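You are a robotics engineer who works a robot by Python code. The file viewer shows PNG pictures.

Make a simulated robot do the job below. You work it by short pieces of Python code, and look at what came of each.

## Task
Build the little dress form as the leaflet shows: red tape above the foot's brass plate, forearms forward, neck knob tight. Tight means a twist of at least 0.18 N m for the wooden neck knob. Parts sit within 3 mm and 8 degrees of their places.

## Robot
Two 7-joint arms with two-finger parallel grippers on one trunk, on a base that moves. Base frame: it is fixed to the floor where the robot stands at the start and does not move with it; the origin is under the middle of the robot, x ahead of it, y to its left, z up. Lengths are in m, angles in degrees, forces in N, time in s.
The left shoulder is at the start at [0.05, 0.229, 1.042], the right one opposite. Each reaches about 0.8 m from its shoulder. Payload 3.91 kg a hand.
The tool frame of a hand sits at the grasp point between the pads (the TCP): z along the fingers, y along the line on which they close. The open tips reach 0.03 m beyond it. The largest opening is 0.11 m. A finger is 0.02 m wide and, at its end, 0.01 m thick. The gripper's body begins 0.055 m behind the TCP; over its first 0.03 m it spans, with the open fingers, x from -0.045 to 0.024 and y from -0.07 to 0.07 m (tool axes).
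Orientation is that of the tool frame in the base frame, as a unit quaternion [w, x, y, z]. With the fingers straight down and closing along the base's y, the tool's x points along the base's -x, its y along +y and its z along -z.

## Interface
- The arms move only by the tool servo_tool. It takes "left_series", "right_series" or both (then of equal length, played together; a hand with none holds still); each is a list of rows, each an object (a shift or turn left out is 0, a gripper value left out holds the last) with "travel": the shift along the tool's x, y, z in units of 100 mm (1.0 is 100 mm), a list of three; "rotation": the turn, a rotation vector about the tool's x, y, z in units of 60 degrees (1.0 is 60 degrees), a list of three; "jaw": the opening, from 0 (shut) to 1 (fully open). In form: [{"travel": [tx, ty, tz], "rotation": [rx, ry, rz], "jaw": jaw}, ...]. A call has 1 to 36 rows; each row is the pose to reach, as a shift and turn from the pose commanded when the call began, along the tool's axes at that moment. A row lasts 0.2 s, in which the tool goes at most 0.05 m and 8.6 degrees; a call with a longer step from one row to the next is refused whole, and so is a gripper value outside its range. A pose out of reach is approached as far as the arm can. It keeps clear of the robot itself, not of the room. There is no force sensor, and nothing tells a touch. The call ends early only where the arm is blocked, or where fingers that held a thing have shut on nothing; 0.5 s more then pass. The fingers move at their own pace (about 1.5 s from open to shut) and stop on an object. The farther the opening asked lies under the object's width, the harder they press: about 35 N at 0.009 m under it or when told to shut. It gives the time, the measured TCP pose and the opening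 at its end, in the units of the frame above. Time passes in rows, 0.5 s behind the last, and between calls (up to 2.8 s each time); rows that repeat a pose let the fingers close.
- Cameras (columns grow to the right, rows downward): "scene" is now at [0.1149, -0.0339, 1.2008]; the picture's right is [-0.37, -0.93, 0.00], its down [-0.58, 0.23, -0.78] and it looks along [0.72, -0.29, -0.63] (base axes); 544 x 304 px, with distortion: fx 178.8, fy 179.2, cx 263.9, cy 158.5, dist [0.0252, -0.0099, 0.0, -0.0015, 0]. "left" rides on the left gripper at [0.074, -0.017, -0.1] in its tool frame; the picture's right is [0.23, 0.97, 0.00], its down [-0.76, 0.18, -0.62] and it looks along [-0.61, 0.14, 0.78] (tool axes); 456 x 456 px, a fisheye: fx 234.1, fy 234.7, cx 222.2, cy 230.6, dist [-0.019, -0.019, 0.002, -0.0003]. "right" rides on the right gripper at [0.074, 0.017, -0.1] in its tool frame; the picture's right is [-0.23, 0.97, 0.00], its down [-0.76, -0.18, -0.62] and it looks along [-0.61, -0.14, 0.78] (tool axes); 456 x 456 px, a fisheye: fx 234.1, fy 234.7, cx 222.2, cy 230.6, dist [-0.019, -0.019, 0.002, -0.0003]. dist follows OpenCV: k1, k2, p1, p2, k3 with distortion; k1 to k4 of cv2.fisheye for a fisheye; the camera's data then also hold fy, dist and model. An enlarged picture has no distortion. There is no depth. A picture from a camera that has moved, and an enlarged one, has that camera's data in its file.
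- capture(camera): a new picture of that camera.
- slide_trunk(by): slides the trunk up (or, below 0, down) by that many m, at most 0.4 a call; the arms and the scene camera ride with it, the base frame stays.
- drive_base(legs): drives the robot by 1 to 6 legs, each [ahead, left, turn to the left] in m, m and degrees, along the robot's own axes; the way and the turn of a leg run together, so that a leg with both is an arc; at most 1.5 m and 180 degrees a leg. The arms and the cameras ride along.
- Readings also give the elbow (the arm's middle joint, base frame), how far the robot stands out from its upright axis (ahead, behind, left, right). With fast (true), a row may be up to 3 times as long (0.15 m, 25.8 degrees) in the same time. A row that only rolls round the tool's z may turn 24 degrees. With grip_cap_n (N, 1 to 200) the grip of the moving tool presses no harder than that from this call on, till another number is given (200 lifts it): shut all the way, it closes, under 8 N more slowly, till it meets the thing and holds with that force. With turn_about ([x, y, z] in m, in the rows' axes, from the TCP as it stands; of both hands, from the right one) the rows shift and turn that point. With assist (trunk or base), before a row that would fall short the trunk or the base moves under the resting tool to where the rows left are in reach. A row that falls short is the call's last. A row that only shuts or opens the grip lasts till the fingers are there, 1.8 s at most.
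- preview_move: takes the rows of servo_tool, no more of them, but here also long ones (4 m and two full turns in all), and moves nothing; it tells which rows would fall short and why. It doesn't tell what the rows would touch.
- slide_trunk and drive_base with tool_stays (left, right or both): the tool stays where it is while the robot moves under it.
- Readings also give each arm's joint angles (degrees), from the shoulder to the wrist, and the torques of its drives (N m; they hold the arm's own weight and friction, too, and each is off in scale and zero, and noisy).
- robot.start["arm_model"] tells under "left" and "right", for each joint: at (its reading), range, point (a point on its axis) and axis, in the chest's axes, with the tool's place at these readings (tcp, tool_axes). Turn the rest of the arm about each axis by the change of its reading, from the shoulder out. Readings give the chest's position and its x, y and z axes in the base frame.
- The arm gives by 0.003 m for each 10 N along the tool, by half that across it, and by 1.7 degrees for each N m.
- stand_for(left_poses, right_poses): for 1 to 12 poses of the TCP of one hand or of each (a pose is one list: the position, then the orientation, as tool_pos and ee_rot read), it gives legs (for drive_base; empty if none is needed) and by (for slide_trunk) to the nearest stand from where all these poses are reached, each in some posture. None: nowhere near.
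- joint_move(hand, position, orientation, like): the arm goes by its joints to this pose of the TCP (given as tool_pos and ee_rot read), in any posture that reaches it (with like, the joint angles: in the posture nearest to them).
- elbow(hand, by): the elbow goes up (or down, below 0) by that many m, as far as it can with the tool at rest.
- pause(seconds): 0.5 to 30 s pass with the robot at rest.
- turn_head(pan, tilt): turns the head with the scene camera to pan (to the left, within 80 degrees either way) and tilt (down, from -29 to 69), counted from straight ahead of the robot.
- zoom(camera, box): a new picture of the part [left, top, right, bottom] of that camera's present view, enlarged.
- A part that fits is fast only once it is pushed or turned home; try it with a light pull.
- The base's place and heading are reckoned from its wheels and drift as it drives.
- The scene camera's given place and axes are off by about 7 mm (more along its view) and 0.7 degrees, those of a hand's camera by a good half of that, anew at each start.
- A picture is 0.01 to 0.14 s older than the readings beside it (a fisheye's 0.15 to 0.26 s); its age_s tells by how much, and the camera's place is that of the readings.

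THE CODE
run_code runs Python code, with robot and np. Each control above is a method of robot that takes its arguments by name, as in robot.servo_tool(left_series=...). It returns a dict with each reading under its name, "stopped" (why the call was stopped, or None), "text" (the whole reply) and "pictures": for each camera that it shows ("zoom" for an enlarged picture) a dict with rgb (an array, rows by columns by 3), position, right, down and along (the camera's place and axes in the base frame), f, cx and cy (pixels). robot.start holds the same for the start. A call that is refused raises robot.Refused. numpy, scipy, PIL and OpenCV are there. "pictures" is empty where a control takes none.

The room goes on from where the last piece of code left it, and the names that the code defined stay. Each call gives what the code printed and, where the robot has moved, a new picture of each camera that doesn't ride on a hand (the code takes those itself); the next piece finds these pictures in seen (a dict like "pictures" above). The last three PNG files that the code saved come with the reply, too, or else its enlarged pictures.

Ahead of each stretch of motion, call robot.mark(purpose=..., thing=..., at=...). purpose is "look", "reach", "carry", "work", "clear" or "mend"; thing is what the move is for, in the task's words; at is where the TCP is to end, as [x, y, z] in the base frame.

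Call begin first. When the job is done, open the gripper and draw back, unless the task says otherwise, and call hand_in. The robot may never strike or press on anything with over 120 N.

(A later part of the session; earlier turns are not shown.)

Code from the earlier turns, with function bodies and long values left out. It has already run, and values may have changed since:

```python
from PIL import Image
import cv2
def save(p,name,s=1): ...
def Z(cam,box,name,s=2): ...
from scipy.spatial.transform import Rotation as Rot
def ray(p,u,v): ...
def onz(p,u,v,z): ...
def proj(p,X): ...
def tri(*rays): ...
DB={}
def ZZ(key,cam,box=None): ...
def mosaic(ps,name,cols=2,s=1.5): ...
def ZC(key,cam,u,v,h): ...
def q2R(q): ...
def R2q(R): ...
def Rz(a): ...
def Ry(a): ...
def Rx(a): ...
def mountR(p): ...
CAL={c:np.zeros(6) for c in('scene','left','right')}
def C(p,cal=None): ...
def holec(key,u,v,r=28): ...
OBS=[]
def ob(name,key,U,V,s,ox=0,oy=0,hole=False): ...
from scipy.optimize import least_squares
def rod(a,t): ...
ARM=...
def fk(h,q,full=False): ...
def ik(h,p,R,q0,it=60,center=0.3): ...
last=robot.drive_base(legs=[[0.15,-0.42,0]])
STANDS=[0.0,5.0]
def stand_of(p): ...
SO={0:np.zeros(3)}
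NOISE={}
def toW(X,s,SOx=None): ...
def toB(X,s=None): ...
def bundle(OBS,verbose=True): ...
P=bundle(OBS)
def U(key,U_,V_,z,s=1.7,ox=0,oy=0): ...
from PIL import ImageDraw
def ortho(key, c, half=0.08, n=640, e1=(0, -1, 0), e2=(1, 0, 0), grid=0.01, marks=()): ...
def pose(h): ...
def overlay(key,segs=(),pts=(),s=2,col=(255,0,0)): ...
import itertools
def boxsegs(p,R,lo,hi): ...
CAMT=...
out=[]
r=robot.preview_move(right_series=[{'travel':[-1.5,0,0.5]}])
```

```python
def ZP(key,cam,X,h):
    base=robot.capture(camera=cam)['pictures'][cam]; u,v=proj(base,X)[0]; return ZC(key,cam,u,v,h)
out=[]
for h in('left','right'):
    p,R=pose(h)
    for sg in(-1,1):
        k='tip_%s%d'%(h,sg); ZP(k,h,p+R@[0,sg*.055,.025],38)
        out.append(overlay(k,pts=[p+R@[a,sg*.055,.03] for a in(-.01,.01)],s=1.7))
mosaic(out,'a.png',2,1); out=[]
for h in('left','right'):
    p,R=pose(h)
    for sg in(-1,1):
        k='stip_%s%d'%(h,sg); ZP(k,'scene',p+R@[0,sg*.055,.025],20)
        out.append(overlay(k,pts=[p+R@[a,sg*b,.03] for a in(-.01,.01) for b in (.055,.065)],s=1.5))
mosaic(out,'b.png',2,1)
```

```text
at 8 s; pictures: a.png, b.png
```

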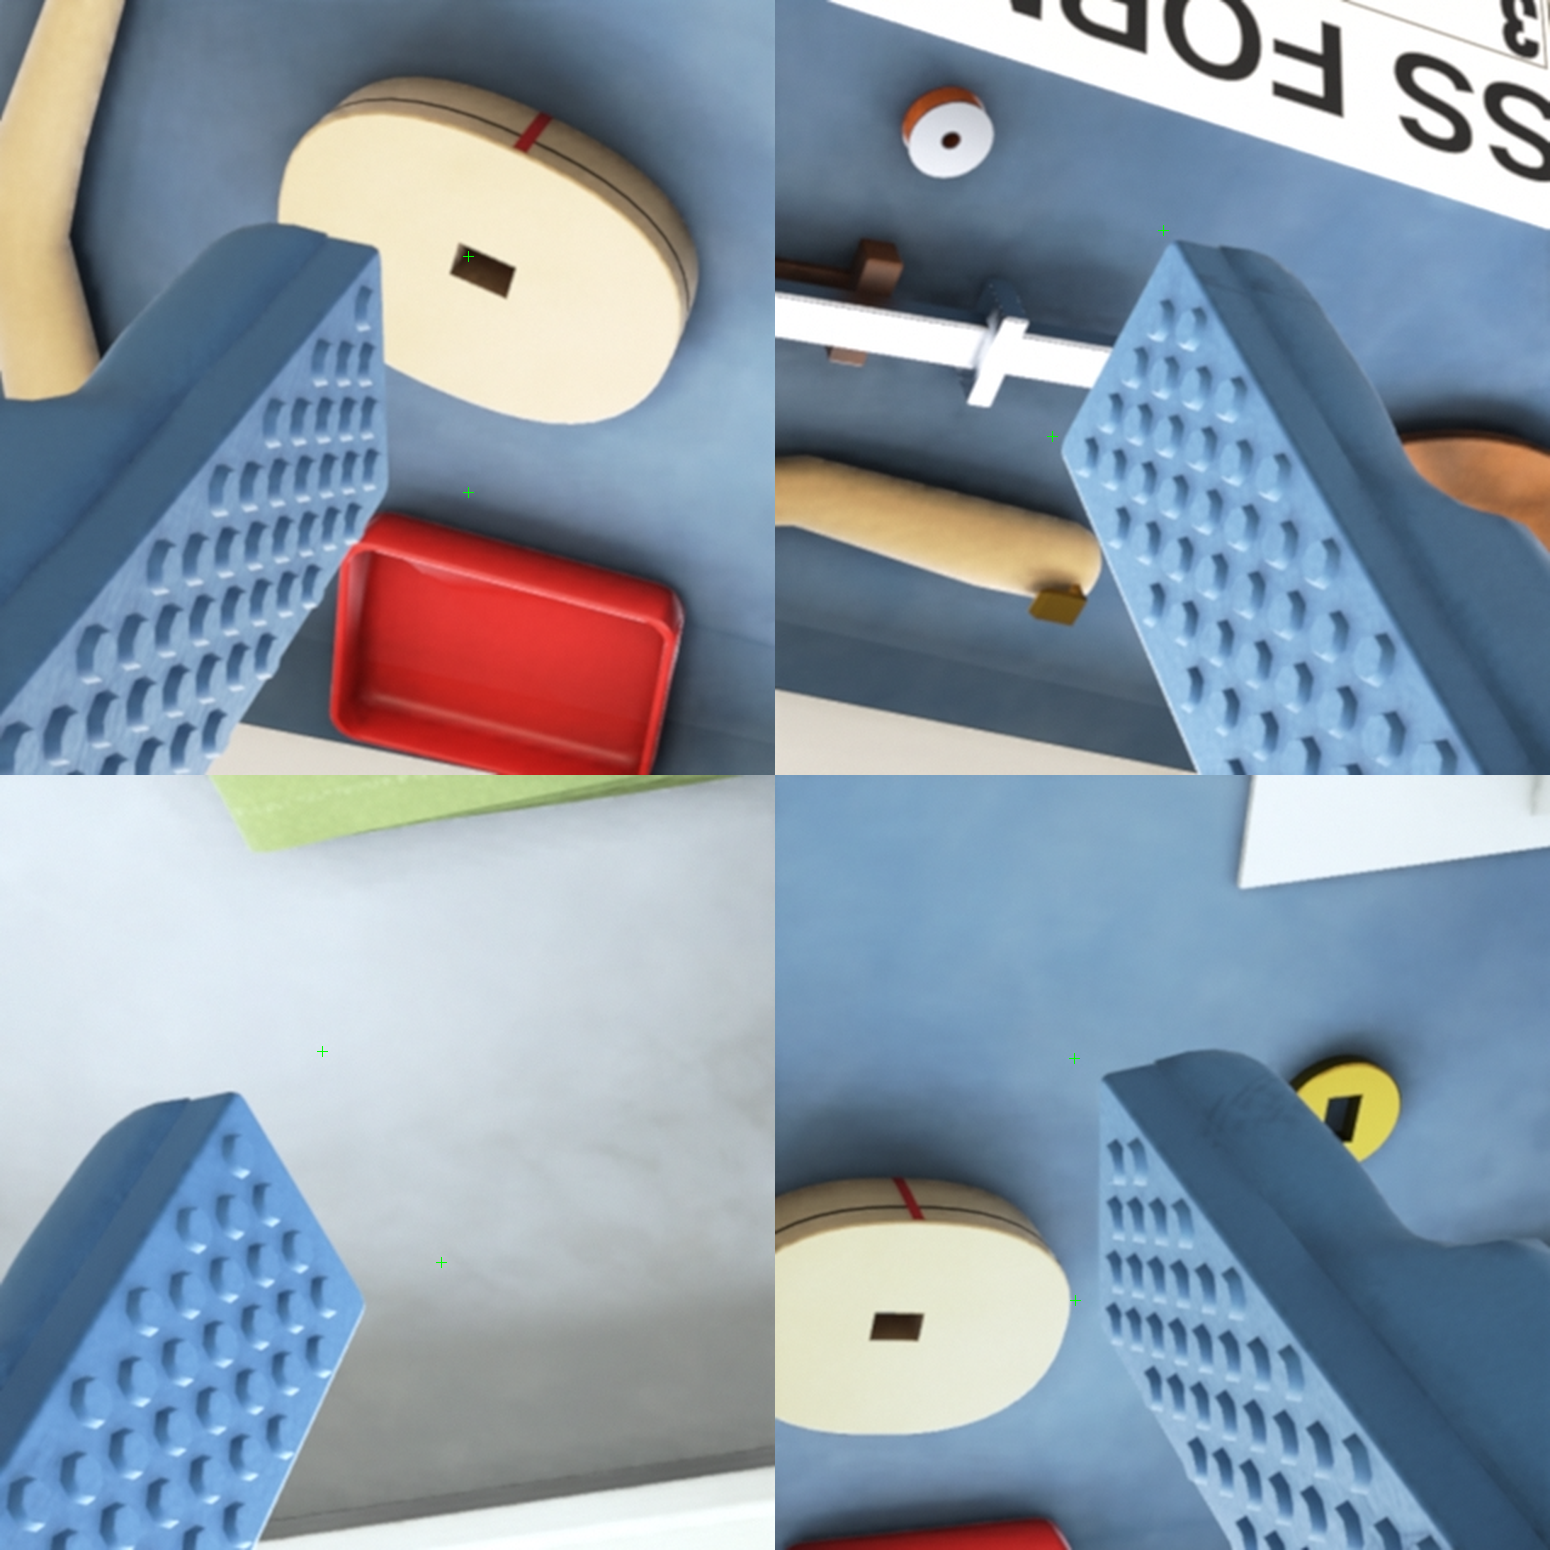

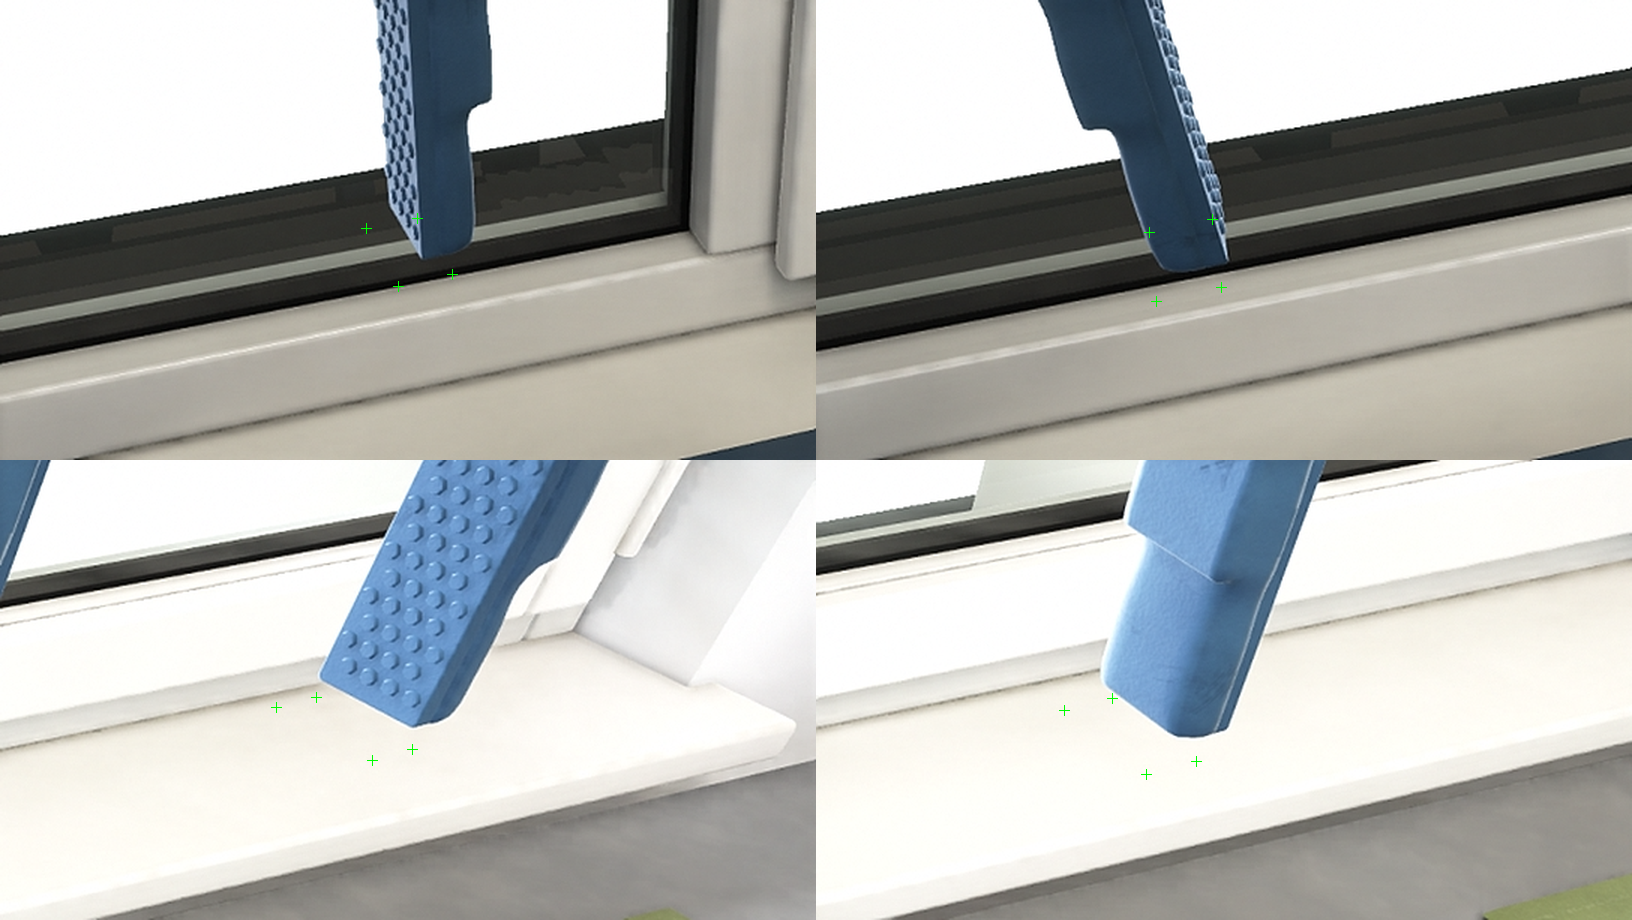

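```python
BASEP={}
for k in ['l0','l1','l2','r0','r1','r2','s0','s1','s2']: BASEP[(DB[k]['cam'],DB[k]['st']['t'])]=DB[k]
def axes(p):
    A=np.array([p['right'],p['down'],p['along']]).T; u,_,v=np.linalg.svd(A); return u@v
MOUNT={}
pp=[];RR=[]
for (c,t),b in BASEP.items():
    if c=='scene': continue
    R=q2R(b['st'][c+'_ee_rot']); m=R.T@(b['position']-b['st'][c+'_tool_pos']); A=R.T@axes(b)
    if c=='left': F=np.diag([1,-1,1.]); m=F@m; A=F@A@np.diag([-1,1,1.])
    pp.append(m);RR.append(A)
print(np.array(pp)); m=np.mean(pp,0); A=Rot.from_matrix(RR).mean().as_matrix(); print(m,A,np.degrees([Rot.from_matrix(r@A.T).as_rotvec() for r in RR]))
m=np.array([.074,.017,-.0996])
MOUNT={'right':(m,A),'left':(m*[1,-1,1],np.diag([1,-1,1.])@A@np.diag([-1,1,1.]))}
def basep(cam):
    k=(cam,last['t'])
    if k not in BASEP:
        b=dict(robot.capture(camera=cam)['pictures'][cam]); b['cam']=cam; b['st']={k:v for k,v in last.items() if k not in('pictures','text','arm_model')}; BASEP[k]=b
    return BASEP[k]
def test(h,t=None):
    b=basep(h) if t is None else BASEP[(h,t)]
    if 'T' not in b:
        m,A=MOUNT[h]; R=Rot.from_matrix([q2R(b['st'][h+'_ee_rot']),axes(b)@A.T]).mean().as_matrix()
        b['A0']=axes(b); b['T']=((np.array(b['st'][h+'_tool_pos'])+b['position']-R@m)/2,R)
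    return b['T']
def fixpose(p):
    h=p['cam']
    if h=='scene' or p.get('fixed'): return p
    tp,R=test(h,p['st']['t']); b=BASEP[(h,p['st']['t'])]; m,A=MOUNT[h]
    N=R@A@b['A0'].T@axes(p); p['right'],p['down'],p['along']=N.T; p['position']=tp+R@m; p['fixed']=True; p['T']=(tp,R); return p
for p in DB.values(): fixpose(p)
def ZZ(key,cam,box=None):
    b=basep(cam)
    p=dict(robot.capture(camera=cam)['pictures'][cam] if box is None else robot.zoom(camera=cam,box=[float(x) for x in box])['pictures']['zoom'])
    p['cam']=cam; p['st']=b['st']; DB[key]=fixpose(p); return p
def ZP(key,cam,X,h):
    b=basep(cam); u,v=proj(C(b),X)[0]; return ZC(key,cam,u,v,h)
TOB=[]
def tob(h,sx,sy,key,U_,V_,s,ox=0,oy=0): TOB.append((h,sx,sy,key,(U_-ox+.5)/s-.5,(V_-oy+.5)/s-.5))
tob('left',1,-1,'tip_left-1',381,248,1.7); tob('left',-1,-1,'tip_left-1',389,492,1.7); tob('left',1,1,'tip_left1',1174,238,1.7,775); tob('left',-1,1,'tip_left1',1060,449,1.7,775)
tob('right',1,-1,'tip_right-1',239,1089,1.7,0,775); tob('right',-1,-1,'tip_right-1',367,1305,1.7,0,775); tob('right',1,1,'tip_right1',1101,1075,1.7,775,775); tob('right',-1,1,'tip_right1',1098,1320,1.7,775,775)
tob('left',1,-1,'stip_left-1',421,261,1.5); tob('left',-1,-1,'stip_left-1',388,202,1.5); tob('left',1,1,'stip_left1',1229,263,1.5,816)
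tob('right',1,-1,'stip_right-1',414,728,1.5,0,460); tob('right',-1,-1,'stip_right-1',318,678,1.5,0,460); tob('right',1,1,'stip_right1',1229,730,1.5,816,460)
TP={}   # name -> hand, for points that ride with a tool
def bundle(OBS,verbose=True):
    names=sorted({o[0] for o in OBS}); names=[n for n in names if sum(o[0]==n for o in OBS)>1]; OBS=[o for o in OBS if o[0] in names]
    n1=len(OBS); ALL=OBS+[('tip',)+o[3:] for o in TOB]
    cams=['scene','left','right']
    rr=[ray(DB[k],u,v) for n,k,u,v in ALL]; O=np.array([r[0] for r in rr]); D=np.array([r[1] for r in rr])
    M=np.array([mountR(DB[o[1]]) for o in ALL]); ci=np.array([cams.index(DB[o[1]]['cam']) for o in ALL]); ni=np.array([names.index(o[0]) for o in OBS])
    sl=sorted({stand_of(DB[o[1]]) for o in OBS}); si=np.array([sl.index(stand_of(DB[o[1]])) for o in OBS])
    shots=sorted({(DB[o[1]]['cam'],DB[o[1]]['st']['t']) for o in ALL}|{(o[0],DB[o[3]]['st']['t']) for o in TOB}); ti=np.array([shots.index((DB[o[1]]['cam'],DB[o[1]]['st']['t'])) for o in ALL])
    X0=np.array([tri(*[rr[i] for i in np.where(ni==j)[0]])[0] for j in range(len(names))])
    TT=[test(o[0],DB[o[3]]['st']['t']) for o in TOB]; Tp=np.array([t[0] for t in TT]); TR=np.array([t[1] for t in TT]); Ti=np.array([shots.index((o[0],DB[o[3]]['st']['t'])) for o in TOB]); Ts=np.array([[o[1],o[2],1] for o in TOB])
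    sig=np.concatenate([[.007,.004,.004,.007,.007,.007],[.003]*3+[.004]*3,[.003]*3+[.004]*3]+[[1e-6]*3 if s==sl[0] else [.05,.05,.05] for s in sl]+[[.0001]*3+[.0003]*3 if c=='scene' else [.0004]*3+[.0008]*3 for c,t in shots]+[[.0005,.0005,.001]])
    n0=len(sig); mv=lambda M,v: np.einsum('nij,nj->ni',M,v)
    def res(x):
        y=x[:n0]*sig; cal=y[:18].reshape(3,6); so=y[18:18+3*len(sl)].reshape(-1,3); nz=y[18+3*len(sl):-3].reshape(-1,6); X=X0+x[n0:].reshape(-1,3)*0.001
        e=cal[ci]+nz[ti]
        o=O+mv(M,e[:,:3]); d=Rot.from_rotvec(mv(M,e[:,3:])).apply(D)
        Rs=Rot.from_rotvec(so[si][:,2:3]*[0,0,1]); Xb=Rs.inv().apply(X[ni]-so[si]*[1,1,0])
        Xt=Tp+mv(TR,Ts*(np.array([.01,.0555,.03])+y[-3:])+nz[Ti,:3])
        w=np.vstack([Xb,Xt])-o; s0=np.r_[[.0001]*n1,[.0003]*len(TOB)]
        return np.concatenate([(np.cross(w,d)/np.hypot(s0,0.0004*np.linalg.norm(w,axis=1))[:,None]).ravel(),x[:n0]])
    s=least_squares(res,np.zeros(n0+X0.size),loss='soft_l1',f_scale=2.5)
    y=s.x[:n0]*sig; sd=np.sqrt(np.diag(np.linalg.inv(s.jac.T@s.jac+1e-9*np.eye(len(s.x)))))[:n0]*sig
    for i,c in enumerate(cams): CAL[c]=y[6*i:6*i+6]
    for i,k in enumerate(sl): SO[k]=y[18+3*i:21+3*i]
    P=dict(zip(names,X0+s.x[n0:].reshape(-1,3)*0.001))
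    if verbose:
        for i,c in enumerate(cams): print(c,CAL[c],sd[6*i:6*i+6])
        e=np.linalg.norm(s.fun[:-n0].reshape(-1,3),axis=1); print('rms',e.mean(),[(o[:2],round(float(q),1)) for o,q in zip(ALL,e) if q>2.5],'tip',y[-3:]); print('stand',sl[-1],SO[sl[-1]],'noise',np.abs(s.x[18+3*len(sl):n0]).max())
    return P
P=bundle(OBS)
for n in P: print(n,P[n],toB(P[n]))
```

```text
[[ 0.0754  0.0179 -0.0997]
 [ 0.0735  0.0163 -0.0998]
 [ 0.074   0.018  -0.0993]
 [ 0.0742  0.018  -0.0981]
 [ 0.0735  0.0172 -0.0995]
 [ 0.0741  0.0171 -0.1001]]
[ 0.0741  0.0174 -0.0994] [[-0.2277 -0.761  -0.6075]
 [ 0.9737 -0.1781 -0.1418]
 [-0.0003 -0.6238  0.7816]] [[ 0.1461 -0.0418  0.0136]
 [ 0.1653 -0.0228  0.0375]
 [ 0.1421  0.0235  0.012 ]
 [-0.1195 -0.0292 -0.0273]
 [-0.1806  0.0798 -0.0283]
 [-0.1533 -0.0095 -0.0075]]
scene [-0.0046 -0.0004 -0.0028 -0.0041  0.0019 -0.0059] [0.0009 0.0006 0.001  0.001  0.0012 0.0013]
left [-0.0025  0.0013  0.0031 -0.0076 -0.0023  0.002 ] [0.0003 0.0003 0.0011 0.0011 0.0015 0.0014]
right [-0.0039  0.0035  0.0101 -0.0074  0.0004 -0.002 ] [0.0003 0.0003 0.0011 0.001  0.0014 0.0013]
rms 0.7224814075200752 [(('F2', 's0_foot'), 3.6), (('neck', 'r2_b'), 2.7)] tip [-0.0002  0.0003 -0.0012]
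stand 1 [ 0.0051 -0.0063  0.0019] noise 1.169839743920847
F1 [ 0.5211 -0.709   0.7937] [ 0.5147 -0.7036  0.7937]
F2 [ 0.5192 -0.7613  0.7934] [ 0.5127 -0.7559  0.7934]
F3 [ 0.4972 -0.7606  0.7927] [ 0.4907 -0.7552  0.7927]
F4 [ 0.4987 -0.7079  0.7936] [ 0.4923 -0.7025  0.7936]
LBL [ 0.4848 -0.0816  0.7874] [ 0.4796 -0.0762  0.7874]
LTL [ 0.6353 -0.0946  1.0463] [ 0.63   -0.0894  1.0463]
LTR [ 0.5999 -0.5148  1.0454] [ 0.5939 -0.5096  1.0454]
TBR [ 0.968  -0.8636  0.7763] [ 0.9613 -0.8591  0.7763]
bolt [0.5678 0.0789 0.7877] [0.5629 0.0842 0.7877]
bust [0.7298 0.0163 0.8286] [0.7247 0.0213 0.8286]
cap [ 0.7228 -0.4844  0.7898] [ 0.7168 -0.4794  0.7898]
collar [ 0.8087 -0.226   0.8089] [ 0.8032 -0.2211  0.8089]
hip [ 0.7528 -0.6354  0.8148] [ 0.7465 -0.6305  0.8148]
hookA [ 0.896  -0.1681  0.8168] [ 0.8906 -0.1635  0.8168]
hookB [ 0.88   -0.7644  0.8168] [ 0.8735 -0.7597  0.8168]
neck [ 0.4671 -0.5701  0.8059] [ 0.461  -0.5646  0.8059]
pin [ 0.718  -0.3755  0.7957] [ 0.7122 -0.3705  0.7957]
plate [ 0.8549 -0.0397  0.794 ] [ 0.8498 -0.0349  0.794 ]
shoulder [0.7093 0.2558 0.8286] [0.7048 0.2608 0.8286]
socket [ 0.5527 -0.7362  0.8266] [ 0.5462 -0.7309  0.8266]
uhip [0.8562 0.1948 0.8161] [0.8515 0.1996 0.8161]
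waist [0.521  0.0177 0.8283] [0.5159 0.023  0.8283]
at 8 s; pictures: none, as the robot has not moved
```

```python
TZ=0.78
def Rtool(az,th):
    # fingers point along azimuth az, th degrees below the horizontal, camera on top (th>90: camera underneath)
    a,t=np.radians([az,th]); d=np.array([np.cos(a),np.sin(a),0]); up=np.array([0,0,1.])
    z=d*np.cos(t)-up*np.sin(t); x=d*np.sin(t)+up*np.cos(t); return np.array([x,np.cross(z,x),z]).T
def dense(wps,n=40):
    ps=[];Rs=[]
    for (p0,R0),(p1,R1) in zip(wps[:-1],wps[1:]):
        rv=Rot.from_matrix(R0.T@R1).as_rotvec()
        for t in np.arange(n)/n: ps.append(np.array(p0)+(np.array(p1)-p0)*t); Rs.append(R0@Rot.from_rotvec(rv*t).as_matrix())
    ps.append(np.array(wps[-1][0],float));Rs.append(wps[-1][1]); return np.array(ps),Rot.from_matrix(Rs)
from scipy.spatial.transform import Slerp
def plen(wps,v,w):
    ps,Rs=dense(wps); ds=np.maximum(np.linalg.norm(np.diff(ps,axis=0),axis=1)/v,np.degrees((Rs[:-1].inv()*Rs[1:]).magnitude())/w)+1e-9
    return ps,Rs,np.r_[0,np.cumsum(ds)]
def nrows(wps,v,w):
    L=plen(wps,v,w)[2][-1]; return max(1,int(np.ceil(L+(1.0 if L>1.5 else 0))))
def sample(wps,n,v,w):
    ps,Rs,s=plen(wps,v,w); wt=np.ones(n)
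    if s[-1]>1.5 and n>2: wt[0]=.6; wt[-1]=.4
    si=np.minimum(np.cumsum(wt)/wt.sum()*s[-1],s[-1])
    return list(zip(np.array([np.interp(si,s,ps[:,k]) for k in range(3)]).T,Slerp(s,Rs)(si).as_matrix()))
JAW={'left':1.0,'right':1.0}
def status(hs=('left','right')):
    print('t',last['t'],'stopped',last['stopped'],'base',last['robot x, y, heading'],'chest',last['chest position'][2])
    for h in hs:
        p,R=test(h); az=np.degrees(np.arctan2(R[0,1],-R[1,1])); d=np.array([np.cos(np.radians(az)),np.sin(np.radians(az)),0])
        print(h,p,'az %.2f th %.2f roll %.2f'%(az,np.degrees(np.arctan2(-R[2,2],R[:,2]@d)),np.degrees(np.arcsin(R[2,1]))),'w',last[h+'_grip_width'],'\n  q',last[h+'_joint angles'],'tau',last[h+'_joint torques'],'elbow',last[h+'_elbow'])
def move(left=None,right=None,jl=None,jr=None,v=0.045,w=8.2,preview=False,hold=0,quiet=False,**kw):
    global last
    W={h:[test(h)]+list(x) for h,x in(('left',left),('right',right)) if x is not None}
    n=max(nrows(x,v,w) for x in W.values()); S={h:sample(x,n,v,w) for h,x in W.items()}
    for h in S: S[h]+= [S[h][-1]]*hold
    J={'left':jl,'right':jr}; ref={h:W[h][0] for h in W}; N=n+hold
    def rows(h,idx):
        p0,R0=ref[h]; out=[]
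        for i in idx:
            p,R=S[h][i]; r={'travel':(R0.T@(p-p0)*10).tolist(),'rotation':(np.degrees(Rot.from_matrix(R0.T@R).as_rotvec())/60).tolist()}
            if J[h] is not None: r['jaw']=float(JAW[h]+(J[h]/0.11-JAW[h])*min(1,(i+1)/max(1,0.6*n)))
            out.append(r)
        return out
    if preview:
        idx=np.unique(np.linspace(0,n-1,min(n,36)).round().astype(int)); r=robot.preview_move(**{h+'_series':rows(h,idx) for h in S}); print(n,'rows:',r['text']); return r
    for idx in np.array_split(np.arange(N),-(-N//36)):
        last=robot.servo_tool(**{h+'_series':rows(h,idx) for h in S},**kw)
        for h in S: ref[h]=S[h][idx[-1]]
        short=max(np.linalg.norm(np.array(last[h+'_tool_pos'])-ref[h][0]) for h in S)
        if last['stopped'] or short>0.008: print('!!',short,last['text']); break
    for h in S:
        if J[h] is not None: JAW[h]=J[h]/0.11
    if not quiet: status(list(S))
    return not(last['stopped'] or short>0.008)
def grip(h,width,cap=None,n=1):
    global last
    kw={} if cap is None else {'grip_cap_n':cap}
    last=robot.servo_tool(**{h+'_series':[{'jaw':width/0.11}]*n},**kw); JAW[h]=width/0.11; status([h])
# obstacles in the world (start) frame
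def rect(a,b,c,n=22,m=16):
    a,b,c=map(np.array,(a,b,c)); return np.array([a+(b-a)*i+(c-a)*j for i in np.linspace(0,1,n) for j in np.linspace(0,1,m)])
OBST={'leaf':rect(P['LTL'],P['LTR'],P['LBL'],30,20),'leaf2':rect([.78,.345,.78],[.81,.8,.78],[.935,.335,1.05]),'table':rect([.38,-.84,.78],[.46,.9,.78],[.96,-.86,.78],90,30)}
def segd(X,a,b):
    t=np.clip((X-a)@(b-a)/((b-a)@(b-a)),0,1); return np.linalg.norm(X-a-t[:,None]*(b-a),axis=1).min()
def boxd(Xt,lo,hi):
    return np.linalg.norm(np.maximum(np.maximum(np.array(lo)-Xt,Xt-np.array(hi)),0),axis=1).min()
def clear(h,q,base,wid=0.11):
    bx,by,hd,cz=base; Rb=Rz(hd); o=np.array([bx,by,cz]); p,R,pts,_=fk(h,q,True); pts=pts@Rb.T+o; p=Rb@p+o; R=Rb@R; out=[]
    for k,X in OBST.items():
        Xt=(X-p)@R
        out+=[(segd(X,pts[1],pts[3])-.062,'upper',k),(segd(X,pts[3],pts[5])-.05,'fore',k),(segd(X,pts[5],p-.1*R[:,2])-.037,'wrist',k),(boxd(Xt,[-.045,-.07,-.11],[.024,.07,-.055]),'body',k),(np.linalg.norm(Xt-[.088,.021 if h=='right' else -.021,-.116],axis=1).min()-.02,'cam',k)]
    return min(out)
def sim(h,wps,base,q0,show=True):
    # wps in the world frame
    bx,by,hd,cz=base; Rb=Rz(hd); o=np.array([bx,by,cz]); p,R=fk(h,q0); wps=[(Rb@p+o,Rb@R)]+list(wps)
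    q=np.array(q0,float); me=0;mm=999;mc=(9,)
    for i,(p,R) in enumerate(sample(wps,nrows(wps,.04,8),.04,8)):
        q,e,m=ik(h,Rb.T@(p-o),Rb.T@R,q,it=14); c=clear(h,q,base); me=max(me,e);mm=min(mm,m);mc=min(mc,c+(i,))
    if show: print(h,'err %.4f margin %.0f'%(me,mm),'clear %.3f'%mc[0],mc[1:],'end %.3f'%c[0],c[1:],'q',q.round(0),'elbow',Rb@fk(h,q,True)[2][3]+o)
    return q,me,mm,mc
PZ=0.800
a=U('l2_a',190,519,PZ); b=U('r2_a',535,1150,PZ,1.7,0,775); c=U('l2_b',1370,461,PZ,1.7,775); print(a,b,c, np.degrees(np.arctan2(*(a-c)[[1,0]])))
print('rests',U('l2_a',400,487,.79),U('l2_b',1163,360,.79,1.7,775))
Gp=np.array([.811,-.335,.795]); Rp=Rtool(-88.3,120); Tp=Gp-Rp@[0,0,.02]
for base in([.19,-.5,30,1.2],[.19,-.5,30,1.15],[.19,-.5,40,1.2],[.18,-.52,40,1.15],[.18,-.5,40,1.26],[.2,-.5,20,1.12]):
    p0=Rz(base[2])@fk('right',last['right_joint angles'])[0]+[base[0],base[1],base[3]]; p1=Tp+[0,-.04,.2]; a0=180+base[2]
    w=[(p0+(p1-p0)*t,Rtool(a0+(-88.3-a0)*t,90+30*t*t)) for t in np.linspace(0,1,6)[1:]]+[(Tp,Rp)]
    print(base); sim('right',w,base,last['right_joint angles'])
```

```text
[ 0.8131 -0.4825  0.8   ] [ 0.8035 -0.1548  0.8   ] [ 0.8037 -0.185   0.8   ] -88.19958470580701
rests [ 0.7946 -0.4236  0.79  ] [ 0.7873 -0.2633  0.79  ]
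[0.19, -0.5, 30, 1.2]
right err 0.3571 margin 1 clear 0.127 ('body', 'leaf', 22) end 0.197 ('fore', 'leaf') q [-65. 146.  29.  69.   0.  23.  97.] elbow [ 0.6428 -0.6938  1.2952]
[0.19, -0.5, 30, 1.15]
right err 0.2791 margin 1 clear 0.108 ('body', 'leaf', 20) end 0.165 ('fore', 'leaf') q [-65. 146.  31.  70.  -9.  27. 107.] elbow [ 0.6427 -0.6933  1.2456]
[0.19, -0.5, 40, 1.2]
right err 0.2494 margin 1 clear 0.128 ('body', 'leaf', 35) end 0.166 ('body', 'leaf') q [-65. 146.  19.  74.  16.  21.  84.] elbow [ 0.6705 -0.6149  1.2931]
[0.18, -0.52, 40, 1.15]
right err 0.1874 margin 1 clear 0.108 ('body', 'leaf', 21) end 0.139 ('fore', 'leaf') q [-65. 146.  22.  72.   2.  25. 100.] elbow [ 0.6603 -0.6341  1.2436]
[0.18, -0.5, 40, 1.26]
right err 0.3729 margin 1 clear 0.129 ('body', 'leaf', 36) end 0.195 ('body', 'leaf') q [-65. 146.  18.  70.  33.  21.  67.] elbow [ 0.6607 -0.6153  1.3529]
[0.2, -0.5, 20, 1.12]
right err 0.3629 margin 1 clear 0.094 ('body', 'leaf', 15) end 0.191 ('fore', 'leaf') q [-65. 146.  42.  69. -24.  31. 118.] elbow [ 0.612  -0.7665  1.2183]
at 8 s; pictures: none, as the robot has not moved
```

```python
def swivel(h,p,R,base,step=10):
    # all postures (shoulder below its singularity) for a world pose; returns (swivel, q, margin)
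    bx,by,hd,cz=base; Rb=Rz(hd); p=Rb.T@(p-[bx,by,cz]); R=Rb.T@R
    if h=='right': F=np.diag([1,-1,1.]); p=F@p; R=F@R@F
    S=np.array([.05,.229,0]); W=p-.19*R[:,2]-S; L=np.linalg.norm(W)
    q4s=np.arange(2,144.01,.1); t=np.radians(q4s); wx=.02-.02*np.cos(t)+.3*np.sin(t); wz=-.31-.02*np.sin(t)-.3*np.cos(t); Ls=np.hypot(wx,wz); i0=Ls.argmax()
    if L>Ls[i0] or L<Ls[-1]: return []
    i=i0+np.abs(Ls[i0:]-L).argmin(); q4=q4s[i]; w0=np.array([wx[i],0,wz[i]])/Ls[i]; e0=np.array([.02,0,-.31]); e0-=w0*(e0@w0); e0/=np.linalg.norm(e0)+1e-12
    w=W/L; dn=np.array([0,0,-1.]); dn-=w*(dn@w); dn/=np.linalg.norm(dn); ou=np.cross(w,dn); out=[]; rng=ARM[h]['rng']
    for sw in range(-60,171,step):
        e=dn*np.cos(np.radians(sw))+ou*np.sin(np.radians(sw))
        R3=np.array([w,e,np.cross(w,e)]).T@np.array([w0,e0,np.cross(w0,e0)])
        a,b,c=Rot.from_matrix(R3).as_euler('YXZ',degrees=True)
        d,f,g=Rot.from_matrix((R3@Ry(-q4)).T@R@np.diag([-1,1,-1.])).as_euler('ZYZ',degrees=True)
        wrap=lambda x:(x+180)%360-180
        for q in([-a,b,c,q4,d,-f,g],[-a,b,c,q4,wrap(d+180),f,wrap(g+180)]):
            q=np.array(q); m=np.min(np.minimum(q-rng[:,0],rng[:,1]-q))
            if m>0: out.append((sw,q,m))
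    return out
def showsw(h,p,R,base,step=20):
    for sw,q,m in swivel(h,p,R,base,step):
        c=clear(h,q,base); print('  ',sw,q.round(0),'m %.0f clear %.3f'%(m,c[0]),c[1:])
for base in([.19,-.5,30,1.2],[.18,-.5,40,1.26],[.18,-.52,35,1.15]):
    print(base); showsw('right',Tp,Rp,base,30)
print('place')
Rq=Rtool(-2,30); Tq=np.array([.553,-.736,.79+.18])-Rq@[0,0,.02]
for base in([.18,-.5,40,1.26],[.0,-.5,0,1.26]):
    print(base); showsw('right',Tq,Rq,base,30)
```

```text
[0.19, -0.5, 30, 1.2]
   -60 [ 54. -19.  60.  51. -23. -81. -92.] m 4 clear -0.047 ('fore', 'leaf')
   -60 [ 54. -19.  60.  51. 157.  81.  88.] m 4 clear -0.047 ('fore', 'leaf')
   -30 [ 45. -10.  30.  51.   2. -84. -79.] m 13 clear -0.046 ('fore', 'leaf')
   0 [ 42.   2.   3.  51.  27. -80. -67.] m 25 clear -0.003 ('fore', 'leaf')
   0 [  42.    2.    3.   51. -153.   80.  113.] m 11 clear -0.003 ('fore', 'leaf')
   30 [ 44.  15. -25.  51.  52. -72. -56.] m 38 clear 0.036 ('fore', 'leaf')
   30 [  44.   15.  -25.   51. -128.   72.  124.] m 36 clear 0.036 ('fore', 'leaf')
   60 [ 53.  24. -55.  51.  77. -60. -50.] m 47 clear 0.057 ('fore', 'leaf')
   60 [  53.   24.  -55.   51. -103.   60.  130.] m 42 clear 0.057 ('fore', 'leaf')
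   90 [ 66.  28. -88.  51. 104. -47. -50.] m 49 clear 0.068 ('body', 'table')
   90 [ 66.  28. -88.  51. -76.  47. 130.] m 42 clear 0.068 ('body', 'table')
   120 [  80.   25. -122.   51.  138.  -36.  -60.] m 25 clear 0.068 ('body', 'table')
   120 [  80.   25. -122.   51.  -42.   36.  120.] m 25 clear 0.068 ('body', 'table')
[0.18, -0.5, 40, 1.26]
   -60 [ 50. -10.  68.  51. -20. -77. -98.] m 13 clear -0.047 ('fore', 'leaf')
   -60 [ 50. -10.  68.  51. 160.  77.  82.] m 4 clear -0.047 ('fore', 'leaf')
   -30 [ 40.  -2.  40.  51.   4. -79. -85.] m 21 clear -0.045 ('fore', 'leaf')
   0 [ 34.   9.  13.  51.  28. -75. -72.] m 32 clear -0.021 ('fore', 'leaf')
   0 [  34.    9.   13.   51. -152.   75.  108.] m 12 clear -0.021 ('fore', 'leaf')
   30 [ 34.  21. -14.  51.  52. -67. -62.] m 44 clear 0.019 ('fore', 'leaf')
   30 [  34.   21.  -14.   51. -128.   67.  118.] m 36 clear 0.019 ('fore', 'leaf')
   60 [ 41.  32. -45.  51.  76. -55. -55.] m 49 clear 0.046 ('fore', 'leaf')
   60 [  41.   32.  -45.   51. -104.   55.  125.] m 47 clear 0.046 ('fore', 'leaf')
   90 [ 55.  38. -80.  51. 103. -42. -55.] m 49 clear 0.068 ('fore', 'leaf')
   90 [ 55.  38. -80.  51. -77.  42. 125.] m 47 clear 0.068 ('fore', 'leaf')
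   120 [  71.   36. -117.   51.  139.  -31.  -66.] m 25 clear 0.068 ('body', 'table')
   120 [  71.   36. -117.   51.  -41.   31.  114.] m 30 clear 0.068 ('body', 'table')
[0.18, -0.52, 35, 1.15]
   -60 [ 57. -19.  61.  60. -25. -89. -91.] m 4 clear -0.045 ('fore', 'leaf')
   -60 [ 57. -19.  61.  60. 155.  89.  89.] m 4 clear -0.045 ('fore', 'leaf')
   -30 [ 47.  -9.  32.  60.   1. -92. -77.] m 14 clear -0.047 ('fore', 'leaf')
   0 [ 42.   5.   6.  60.  27. -88. -62.] m 27 clear 0.007 ('upper', 'leaf')
   0 [  42.    5.    6.   60. -153.   88.  118.] m 11 clear 0.007 ('upper', 'leaf')
   30 [ 44.  20. -21.  60.  51. -79. -50.] m 36 clear 0.060 ('fore', 'leaf')
   30 [  44.   20.  -21.   60. -129.   79.  130.] m 35 clear 0.060 ('fore', 'leaf')
   60 [ 53.  31. -51.  60.  75. -65. -43.] m 50 clear 0.068 ('body', 'table')
   60 [  53.   31.  -51.   60. -105.   65.  137.] m 35 clear 0.068 ('body', 'table')
   90 [ 70.  37. -87.  60. 101. -50. -42.] m 58 clear 0.068 ('body', 'table')
   90 [ 70.  37. -87.  60. -79.  50. 138.] m 34 clear 0.068 ('body', 'table')
   120 [  87.   33. -123.   60.  134.  -37.  -52.] m 24 clear 0.068 ('body', 'table')
   120 [  87.   33. -123.   60.  -46.   37.  128.] m 24 clear 0.068 ('body', 'table')
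place
[0.18, -0.5, 40, 1.26]
[0.0, -0.5, 0, 1.26]
   30 [   9.   24.  -18.  113.   -2.  -59. -148.] m 24 clear 0.170 ('body', 'leaf')
   60 [  24.   45.  -45.  113.   -1.  -59. -119.] m 31 clear 0.170 ('body', 'leaf')
   90 [ 60.  55. -90. 113.   0. -59. -89.] m 31 clear 0.170 ('body', 'leaf')
   120 [  96.   45. -135.  113.    1.  -59.  -60.] m 12 clear 0.170 ('body', 'leaf')
at 8 s; pictures: none, as the robot has not moved
```

```python
base=[.18,-.5,35,1.19]
sw,q,m=swivel('right',Tp,Rp,base,30)[6]; p,R=fk('right',q); print(Rz(35)@p+[.18,-.5,1.19]-Tp, np.abs(Rz(35)@R-Rp).max())
def gp(G,az,th,zo=.022,xo=0): R=Rtool(az,th); return np.array(G)-R@[xo,0,zo],R
def sh(name,h,G,az,th,base,sws=(30,60,90)):
    print(name,h,base)
    for sw,q,m in swivel(h,*gp(G,az,th),base,30):
        if sw in sws: c=clear(h,q,base); print('  ',sw,q.round(0),'m %.0f clear %.3f'%(m,c[0]),c[1:])
sh('top','right',[.553,-.736,1.14],88,45,[.12,-.5,0,1.17])
sh('bottom','right',[.553,-.736,.86],88,45,[.12,-.5,0,1.17])
sh('plate','right',[.855,-.04,.79],-81,45,[.22,.12,30,1.1])
sh('plate','right',[.855,-.04,.79],99,45,[.22,.12,30,1.2])
sh('plate','left',[.855,-.04,.79],-81,45,[.22,-.05,-25,1.1])
sh('hip','right',[.753,-.635,.8],76,45,[.17,-.5,10,1.17])
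sh('uhip','right',[.856,.195,.79],55,45,[.22,.2,10,1.17])
sh('waist','right',[.521,.018,.8],-20,45,[.1,.2,0,1.17])
sh('bust','right',[.73,.016,.8],103,58,[.22,.2,10,1.17])
sh('bust','left',[.73,.016,.8],-77,58,[.2,.0,0,1.17])
sh('shoulder','right',[.709,.256,.79],-100,58,[.2,.25,30,1.17])
sh('shoulder','left',[.709,.256,.79],80,58,[.2,.0,0,1.17])
sh('topL','left',[.553,-.736,1.14],-92,55,[.12,-.5,-20,1.17])
```

```text
[ 0.0002 -0.     -0.0001] 2.1031883922793815e-05
top right [0.12, -0.5, 0, 1.17]
   60 [ 68.  62. -38.  99. 121. -94. 135.] m 21 clear 0.309 ('body', 'leaf')
   60 [ 68.  62. -38.  99. -59.  94. -45.] m 21 clear 0.309 ('body', 'leaf')
   90 [ 122.   69. -108.   99.  141.  -76.  120.] m 23 clear 0.309 ('body', 'leaf')
   90 [ 122.   69. -108.   99.  -39.   76.  -60.] m 39 clear 0.309 ('body', 'leaf')
bottom right [0.12, -0.5, 0, 1.17]
   30 [  16.   30.    2.   96.   76. -103.  108.] m 12 clear 0.103 ('body', 'table')
   30 [  16.   30.    2.   96. -104.  103.  -72.] m 12 clear 0.103 ('body', 'table')
   60 [ 21.  51. -22.  96.  96. -80. 109.] m 35 clear 0.103 ('body', 'table')
   60 [ 21.  51. -22.  96. -84.  80. -71.] m 35 clear 0.103 ('body', 'table')
   90 [ 51.  67. -69.  96. 119. -59. 102.] m 45 clear 0.103 ('body', 'table')
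   90 [ 51.  67. -69.  96. -61.  59. -78.] m 48 clear 0.103 ('body', 'table')
plate right [0.22, 0.12, 30, 1.1]
   90 [  68.   47.  -85.   75.   50. -111.  -41.] m 4 clear -0.058 ('upper', 'leaf')
   90 [  68.   47.  -85.   75. -130.  111.  139.] m 4 clear -0.058 ('upper', 'leaf')
plate right [0.22, 0.12, 30, 1.2]
   30 [ 27.  38.  12.  44.  70. -94.  76.] m 21 clear -0.047 ('upper', 'leaf')
   30 [  27.   38.   12.   44. -110.   94. -104.] m 21 clear -0.047 ('upper', 'leaf')
   60 [ 27.  49. -16.  44.  98. -83.  77.] m 32 clear -0.048 ('fore', 'leaf')
   60 [  27.   49.  -16.   44.  -82.   83. -103.] m 32 clear -0.048 ('fore', 'leaf')
   90 [ 38.  58. -53.  44. 127. -72.  73.] m 37 clear -0.038 ('fore', 'leaf')
   90 [  38.   58.  -53.   44.  -53.   72. -107.] m 42 clear -0.038 ('fore', 'leaf')
plate left [0.22, -0.05, -25, 1.1]
   30 [ 28.  30.  -4.  79.  67. -81. 125.] m 34 clear 0.031 ('upper', 'table')
   30 [  28.   30.   -4.   79. -113.   81.  -55.] m 34 clear 0.031 ('upper', 'table')
   60 [ 36.  48. -33.  79.  89. -62. 129.] m 43 clear 0.033 ('body', 'table')
   60 [ 36.  48. -33.  79. -91.  62. -51.] m 53 clear 0.033 ('body', 'table')
   90 [ 61.  58. -77.  79. 115. -43. 124.] m 48 clear 0.033 ('body', 'table')
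   90 [ 61.  58. -77.  79. -65.  43. -56.] m 65 clear 0.033 ('body', 'table')
hip right [0.17, -0.5, 10, 1.17]
   30 [ 26.  26.  -8.  74.  68. -79. 113.] m 36 clear 0.043 ('body', 'table')
   30 [  26.   26.   -8.   74. -112.   79.  -67.] m 36 clear 0.043 ('body', 'table')
   60 [ 34.  42. -37.  74.  91. -61. 116.] m 54 clear 0.043 ('body', 'table')
   60 [ 34.  42. -37.  74. -89.  61. -64.] m 54 clear 0.043 ('body', 'table')
   90 [ 56.  52. -78.  74. 119. -44. 110.] m 45 clear 0.043 ('body', 'table')
   90 [ 56.  52. -78.  74. -61.  44. -70.] m 69 clear 0.043 ('body', 'table')
uhip right [0.22, 0.2, 10, 1.17]
   30 [ 34.  16. -26.  70.  50. -56. 147.] m 25 clear 0.002 ('upper', 'leaf')
   30 [  34.   16.  -26.   70. -130.   56.  -33.] m 34 clear 0.002 ('upper', 'leaf')
   60 [ 45.  29. -56.  70.  66. -41. 159.] m 13 clear -0.033 ('fore', 'leaf')
   60 [  45.   29.  -56.   70. -114.   41.  -21.] m 50 clear -0.033 ('fore', 'leaf')
   90 [ 64.  33. -90.  70.  84. -24. 167.] m 5 clear -0.037 ('fore', 'leaf')
   90 [ 64.  33. -90.  70. -96.  24. -13.] m 56 clear -0.037 ('fore', 'leaf')
waist right [0.1, 0.2, 0, 1.17]
   30 [   4.   26.  -42.  122.  -19.  -88. -115.] m 22 clear 0.043 ('body', 'table')
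   30 [  4.  26. -42. 122. 161.  88.  65.] m 3 clear 0.043 ('body', 'table')
   60 [ 30.  40. -72. 122.  -4. -93. -89.] m 22 clear 0.043 ('body', 'table')
   90 [  64.   40. -110.  122.   11.  -92.  -62.] m 22 clear 0.043 ('body', 'table')
bust right [0.22, 0.2, 10, 1.17]
   30 [  24.   28.   -5.   81.   61. -103.   95.] m 12 clear -0.047 ('fore', 'leaf')
   30 [  24.   28.   -5.   81. -119.  103.  -85.] m 12 clear -0.047 ('fore', 'leaf')
   60 [ 32.  46. -33.  81.  84. -84. 100.] m 31 clear -0.042 ('fore', 'leaf')
   60 [ 32.  46. -33.  81. -96.  84. -80.] m 31 clear -0.042 ('fore', 'leaf')
   90 [ 57.  57. -76.  81. 108. -65.  98.] m 50 clear -0.046 ('fore', 'leaf')
   90 [ 57.  57. -76.  81. -72.  65. -82.] m 50 clear -0.045 ('fore', 'leaf')
bust left [0.2, 0.0, 0, 1.17]
   30 [ 37.  10. -35.  77.  51. -79. 135.] m 33 clear 0.061 ('body', 'table')
   30 [  37.   10.  -35.   77. -129.   79.  -45.] m 33 clear 0.061 ('body', 'table')
   60 [ 51.  22. -63.  77.  71. -63. 144.] m 28 clear 0.061 ('body', 'table')
   60 [  51.   22.  -63.   77. -109.   63.  -36.] m 45 clear 0.061 ('body', 'table')
   90 [ 71.  26. -95.  77.  93. -44. 148.] m 24 clear 0.062 ('body', 'table')
   90 [ 71.  26. -95.  77. -87.  44. -32.] m 49 clear 0.061 ('body', 'table')
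shoulder right [0.2, 0.25, 30, 1.17]
   90 [  69.   29.  -94.   74.   74. -104.   -2.] m 11 clear 0.025 ('body', 'leaf2')
shoulder left [0.2, 0.0, 0, 1.17]
   30 [  33.   13.  -34.   81.   -4. -111.  -79.] m 4 clear 0.051 ('body', 'table')
   60 [  48.   26.  -62.   81.   25. -108.  -59.] m 7 clear 0.051 ('body', 'table')
   60 [  48.   26.  -62.   81. -155.  108.  121.] m 7 clear 0.051 ('body', 'table')
   90 [ 69.  30. -95.  81.  51. -95. -43.] m 20 clear 0.051 ('body', 'table')
   90 [  69.   30.  -95.   81. -129.   95.  137.] m 20 clear 0.051 ('body', 'table')
topL left [0.12, -0.5, -20, 1.17]
   30 [  70.   -3.  -32.   89. -121.  109.   -7.] m 6 clear 0.036 ('upper', 'leaf')
   60 [ 84.  12. -55.  89. -98.  89.   1.] m 26 clear 0.059 ('upper', 'leaf')
   90 [104.  19. -82.  89. -77.  68.  -0.] m 42 clear 0.148 ('upper', 'leaf')
at 8 s; pictures: none, as the robot has not moved
```

```python
def search(h,poses,xs,ys,hds,czs,sws=(60,75,90),top=6,branch=1):
    out=[]
    for base in itertools.product(xs,ys,hds,czs):
        sc=[];info=[]
        for p,R in poses:
            best=(-99,)
            for sw,q,m in swivel(h,p,R,base,15):
                if sw in sws and q[5]*branch>0:
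                    c=clear(h,q,base); s=min(m,q[3]-15,c[0]*600)
                    if s>best[0]: best=(s,sw,q.round(0).tolist(),round(float(c[0]),3),c[1:])
            sc.append(best[0]);info.append(best[1:])
            if best[0]<0: break
        out.append((min(sc),base,info))
    out.sort(key=lambda x:-x[0])
    for o in out[:top]: print('%.0f'%o[0],o[1],*o[2],sep='\n     ')
print('pole pick'); search('right',[gp(Gp,-88.3,130,.02)],[.17],[-.48,-.52],[15,25,35],[1.15,1.2,1.26],top=5)
print('pole place'); search('right',[gp([.553,-.736,1.02],-2,40,.02),gp([.553,-.736,.97],-2,40,.02)],[-.1,-.03,.05],[-.4,-.5],[-20,0,20],[1.12,1.2],top=5)
print('plate'); search('right',[gp([.855,-.04,.79],-81,45)],[.22],[.2,.3,.4,.5],[-10,10,30],[1.05,1.15],sws=(60,75,90,105,120),top=5)
```

```text
pole pick
26
     (0.17, -0.52, 35, 1.15)
     (90, [67.0, 39.0, -85.0, 58.0, -67.0, 43.0, 125.0], 0.043, ('cam', 'table'))
26
     (0.17, -0.48, 25, 1.15)
     (90, [70.0, 27.0, -89.0, 48.0, -61.0, 48.0, 116.0], 0.043, ('cam', 'table'))
26
     (0.17, -0.48, 35, 1.15)
     (90, [64.0, 46.0, -82.0, 64.0, -67.0, 44.0, 123.0], 0.043, ('cam', 'table'))
26
     (0.17, -0.48, 35, 1.2)
     (90, [59.0, 41.0, -81.0, 56.0, -64.0, 42.0, 115.0], 0.043, ('cam', 'table'))
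26
     (0.17, -0.52, 35, 1.2)
     (90, [62.0, 34.0, -84.0, 49.0, -62.0, 42.0, 116.0], 0.043, ('cam', 'table'))
pole place
46
     (-0.1, -0.4, -20, 1.12)
     (90, [93.0, 23.0, -89.0, 66.0, -113.0, 49.0, 34.0], 0.178, ('body', 'leaf'))
     (90, [89.0, 23.0, -90.0, 66.0, -118.0, 45.0, 37.0], 0.167, ('body', 'leaf'))
38
     (-0.1, -0.4, -20, 1.2)
     (90, [86.0, 23.0, -91.0, 66.0, -121.0, 42.0, 38.0], 0.178, ('body', 'leaf'))
     (90, [81.0, 22.0, -92.0, 63.0, -126.0, 38.0, 41.0], 0.167, ('body', 'leaf'))
38
     (-0.03, -0.4, -20, 1.12)
     (90, [94.0, 36.0, -89.0, 88.0, -120.0, 54.0, 45.0], 0.178, ('body', 'leaf'))
     (90, [88.0, 36.0, -90.0, 89.0, -126.0, 50.0, 48.0], 0.167, ('body', 'leaf'))
37
     (-0.1, -0.4, 0, 1.12)
     (90, [96.0, 58.0, -92.0, 91.0, -120.0, 54.0, 46.0], 0.178, ('body', 'leaf'))
     (90, [87.0, 58.0, -89.0, 92.0, -127.0, 51.0, 49.0], 0.167, ('body', 'leaf'))
36
     (-0.1, -0.5, -20, 1.12)
     (90, [93.0, 14.0, -89.0, 69.0, -122.0, 55.0, 48.0], 0.178, ('body', 'leaf'))
     (90, [89.0, 14.0, -91.0, 70.0, -128.0, 52.0, 51.0], 0.167, ('body', 'leaf'))
plate
20
     (0.22, 0.5, 10, 1.05)
     (120, [94.0, 51.0, -125.0, 54.0, -116.0, 72.0, 106.0], 0.033, ('body', 'table'))
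20
     (0.22, 0.5, 30, 1.15)
     (120, [55.0, 80.0, -92.0, 61.0, -127.0, 65.0, 115.0], 0.033, ('body', 'table'))
20
     (0.22, 0.4, 10, 1.05)
     (105, [86.0, 48.0, -106.0, 64.0, -127.0, 88.0, 114.0], 0.033, ('body', 'table'))
20
     (0.22, 0.4, 30, 1.15)
     (120, [76.0, 75.0, -114.0, 73.0, -126.0, 75.0, 128.0], 0.033, ('body', 'table'))
20
     (0.22, 0.5, 10, 1.15)
     (120, [75.0, 44.0, -114.0, 38.0, -119.0, 64.0, 107.0], 0.033, ('body', 'table'))
at 8 s; pictures: none, as the robot has not moved
```

```python
def baseB():
    c=last['chest position']; return np.array([c[0],c[1],last['robot x, y, heading'][2],c[2]])
def baseW():
    b=baseB(); s=max(SO); w=toW([b[0],b[1],0],s); return np.array([w[0],w[1],b[2]+np.degrees(SO[s][2]),b[3]])
def drive(*targets,**kw):
    # targets: world (x, y, heading)
    global last
    b=baseW()[:3]; legs=[]
    for t in targets:
        d=(Rz(-b[2])@[t[0]-b[0],t[1]-b[1],0]); a=t[2]-b[2]; ar=np.radians(a)
        k=1 if abs(ar)<1e-6 else (ar/2)/np.sin(ar/2); d=k*(Rz(-a/2)@d); legs.append([float(d[0]),float(d[1]),float(a)]); b=t
    STANDS.append(last['t']+0.01); last=robot.drive_base(legs=legs,**kw); print(np.round(legs,3),last['stopped'],'->',baseW())
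def trunk(z,**kw):
    global last
    last=robot.slide_trunk(by=float(z-last['chest position'][2]),**kw); print('trunk',last['stopped'],last['chest position'])
tgt=(np.array([.50,-.16,1.25]),Rtool(-65,55))
sim('left',[tgt],baseB(),last['left_joint angles'])
r=move(left=[tgt],preview=True)
if 'every' in r['text']:
    robot.mark(purpose='clear',thing='pole',at=tgt[0].tolist())
    if move(left=[tgt]):
        robot.mark(purpose='reach',thing='pole',at=[.62,-.59,1.2])
        drive((.17,-.49,35)); trunk(1.18); status()
```

```text
left err 0.0000 margin 13 clear 0.242 ('body', 'leaf', 12) end 0.246 ('body', 'leaf') q [111.  83. -81. 125. -59.  79. -18.] elbow [0.2486 0.1218 1.2843]
16 rows: every row is in reach
t 11.5 stopped None base [0.1438, -0.4084, -0.0] chest 1.2609
left [ 0.5    -0.1603  1.249 ] az -65.11 th 55.06 roll -0.21 w 0.1099 
  q [100.8, 82.8, -70.5, 124.7, -60.0, 80.3, -17.4] tau [3.66, 0.13, 5.98, -3.4, -0.15, -0.77, 0.05] elbow [0.25, 0.1211, 1.2788]
[[-0.006 -0.074 34.893]] stopped in leg 1: the robot was blocked (the scanner: something stands in the base's way); the commanded pose is now the measured one -> [ 0.1611 -0.4724 27.0073  1.2617]
trunk None [0.1558, -0.4681, 1.1796]
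t 19.1 stopped None base [0.1566, -0.4678, 26.9] chest 1.1796
left [ 0.3562 -0.082   1.169 ] az -37.96 th 55.07 roll -0.31 w 0.1099 
  q [99.9, 82.6, -69.3, 124.7, -60.0, 80.5, -17.2] tau [3.59, -0.36, 6.15, -3.43, -0.26, -0.85, 0.03] elbow [0.0089, 0.0565, 1.1953]
right [ 0.5879 -0.6238  1.19  ] az -153.01 th 90.08 roll -0.01 w 0.1098 
  q [-0.4, 117.3, 26.4, 118.0, -53.7, 97.3, -142.9] tau [3.16, 7.28, 3.04, -3.48, -0.06, -0.17, 0.01] elbow [0.4458, -0.8824, 1.3311]
at 19 s; pictures: scene
```

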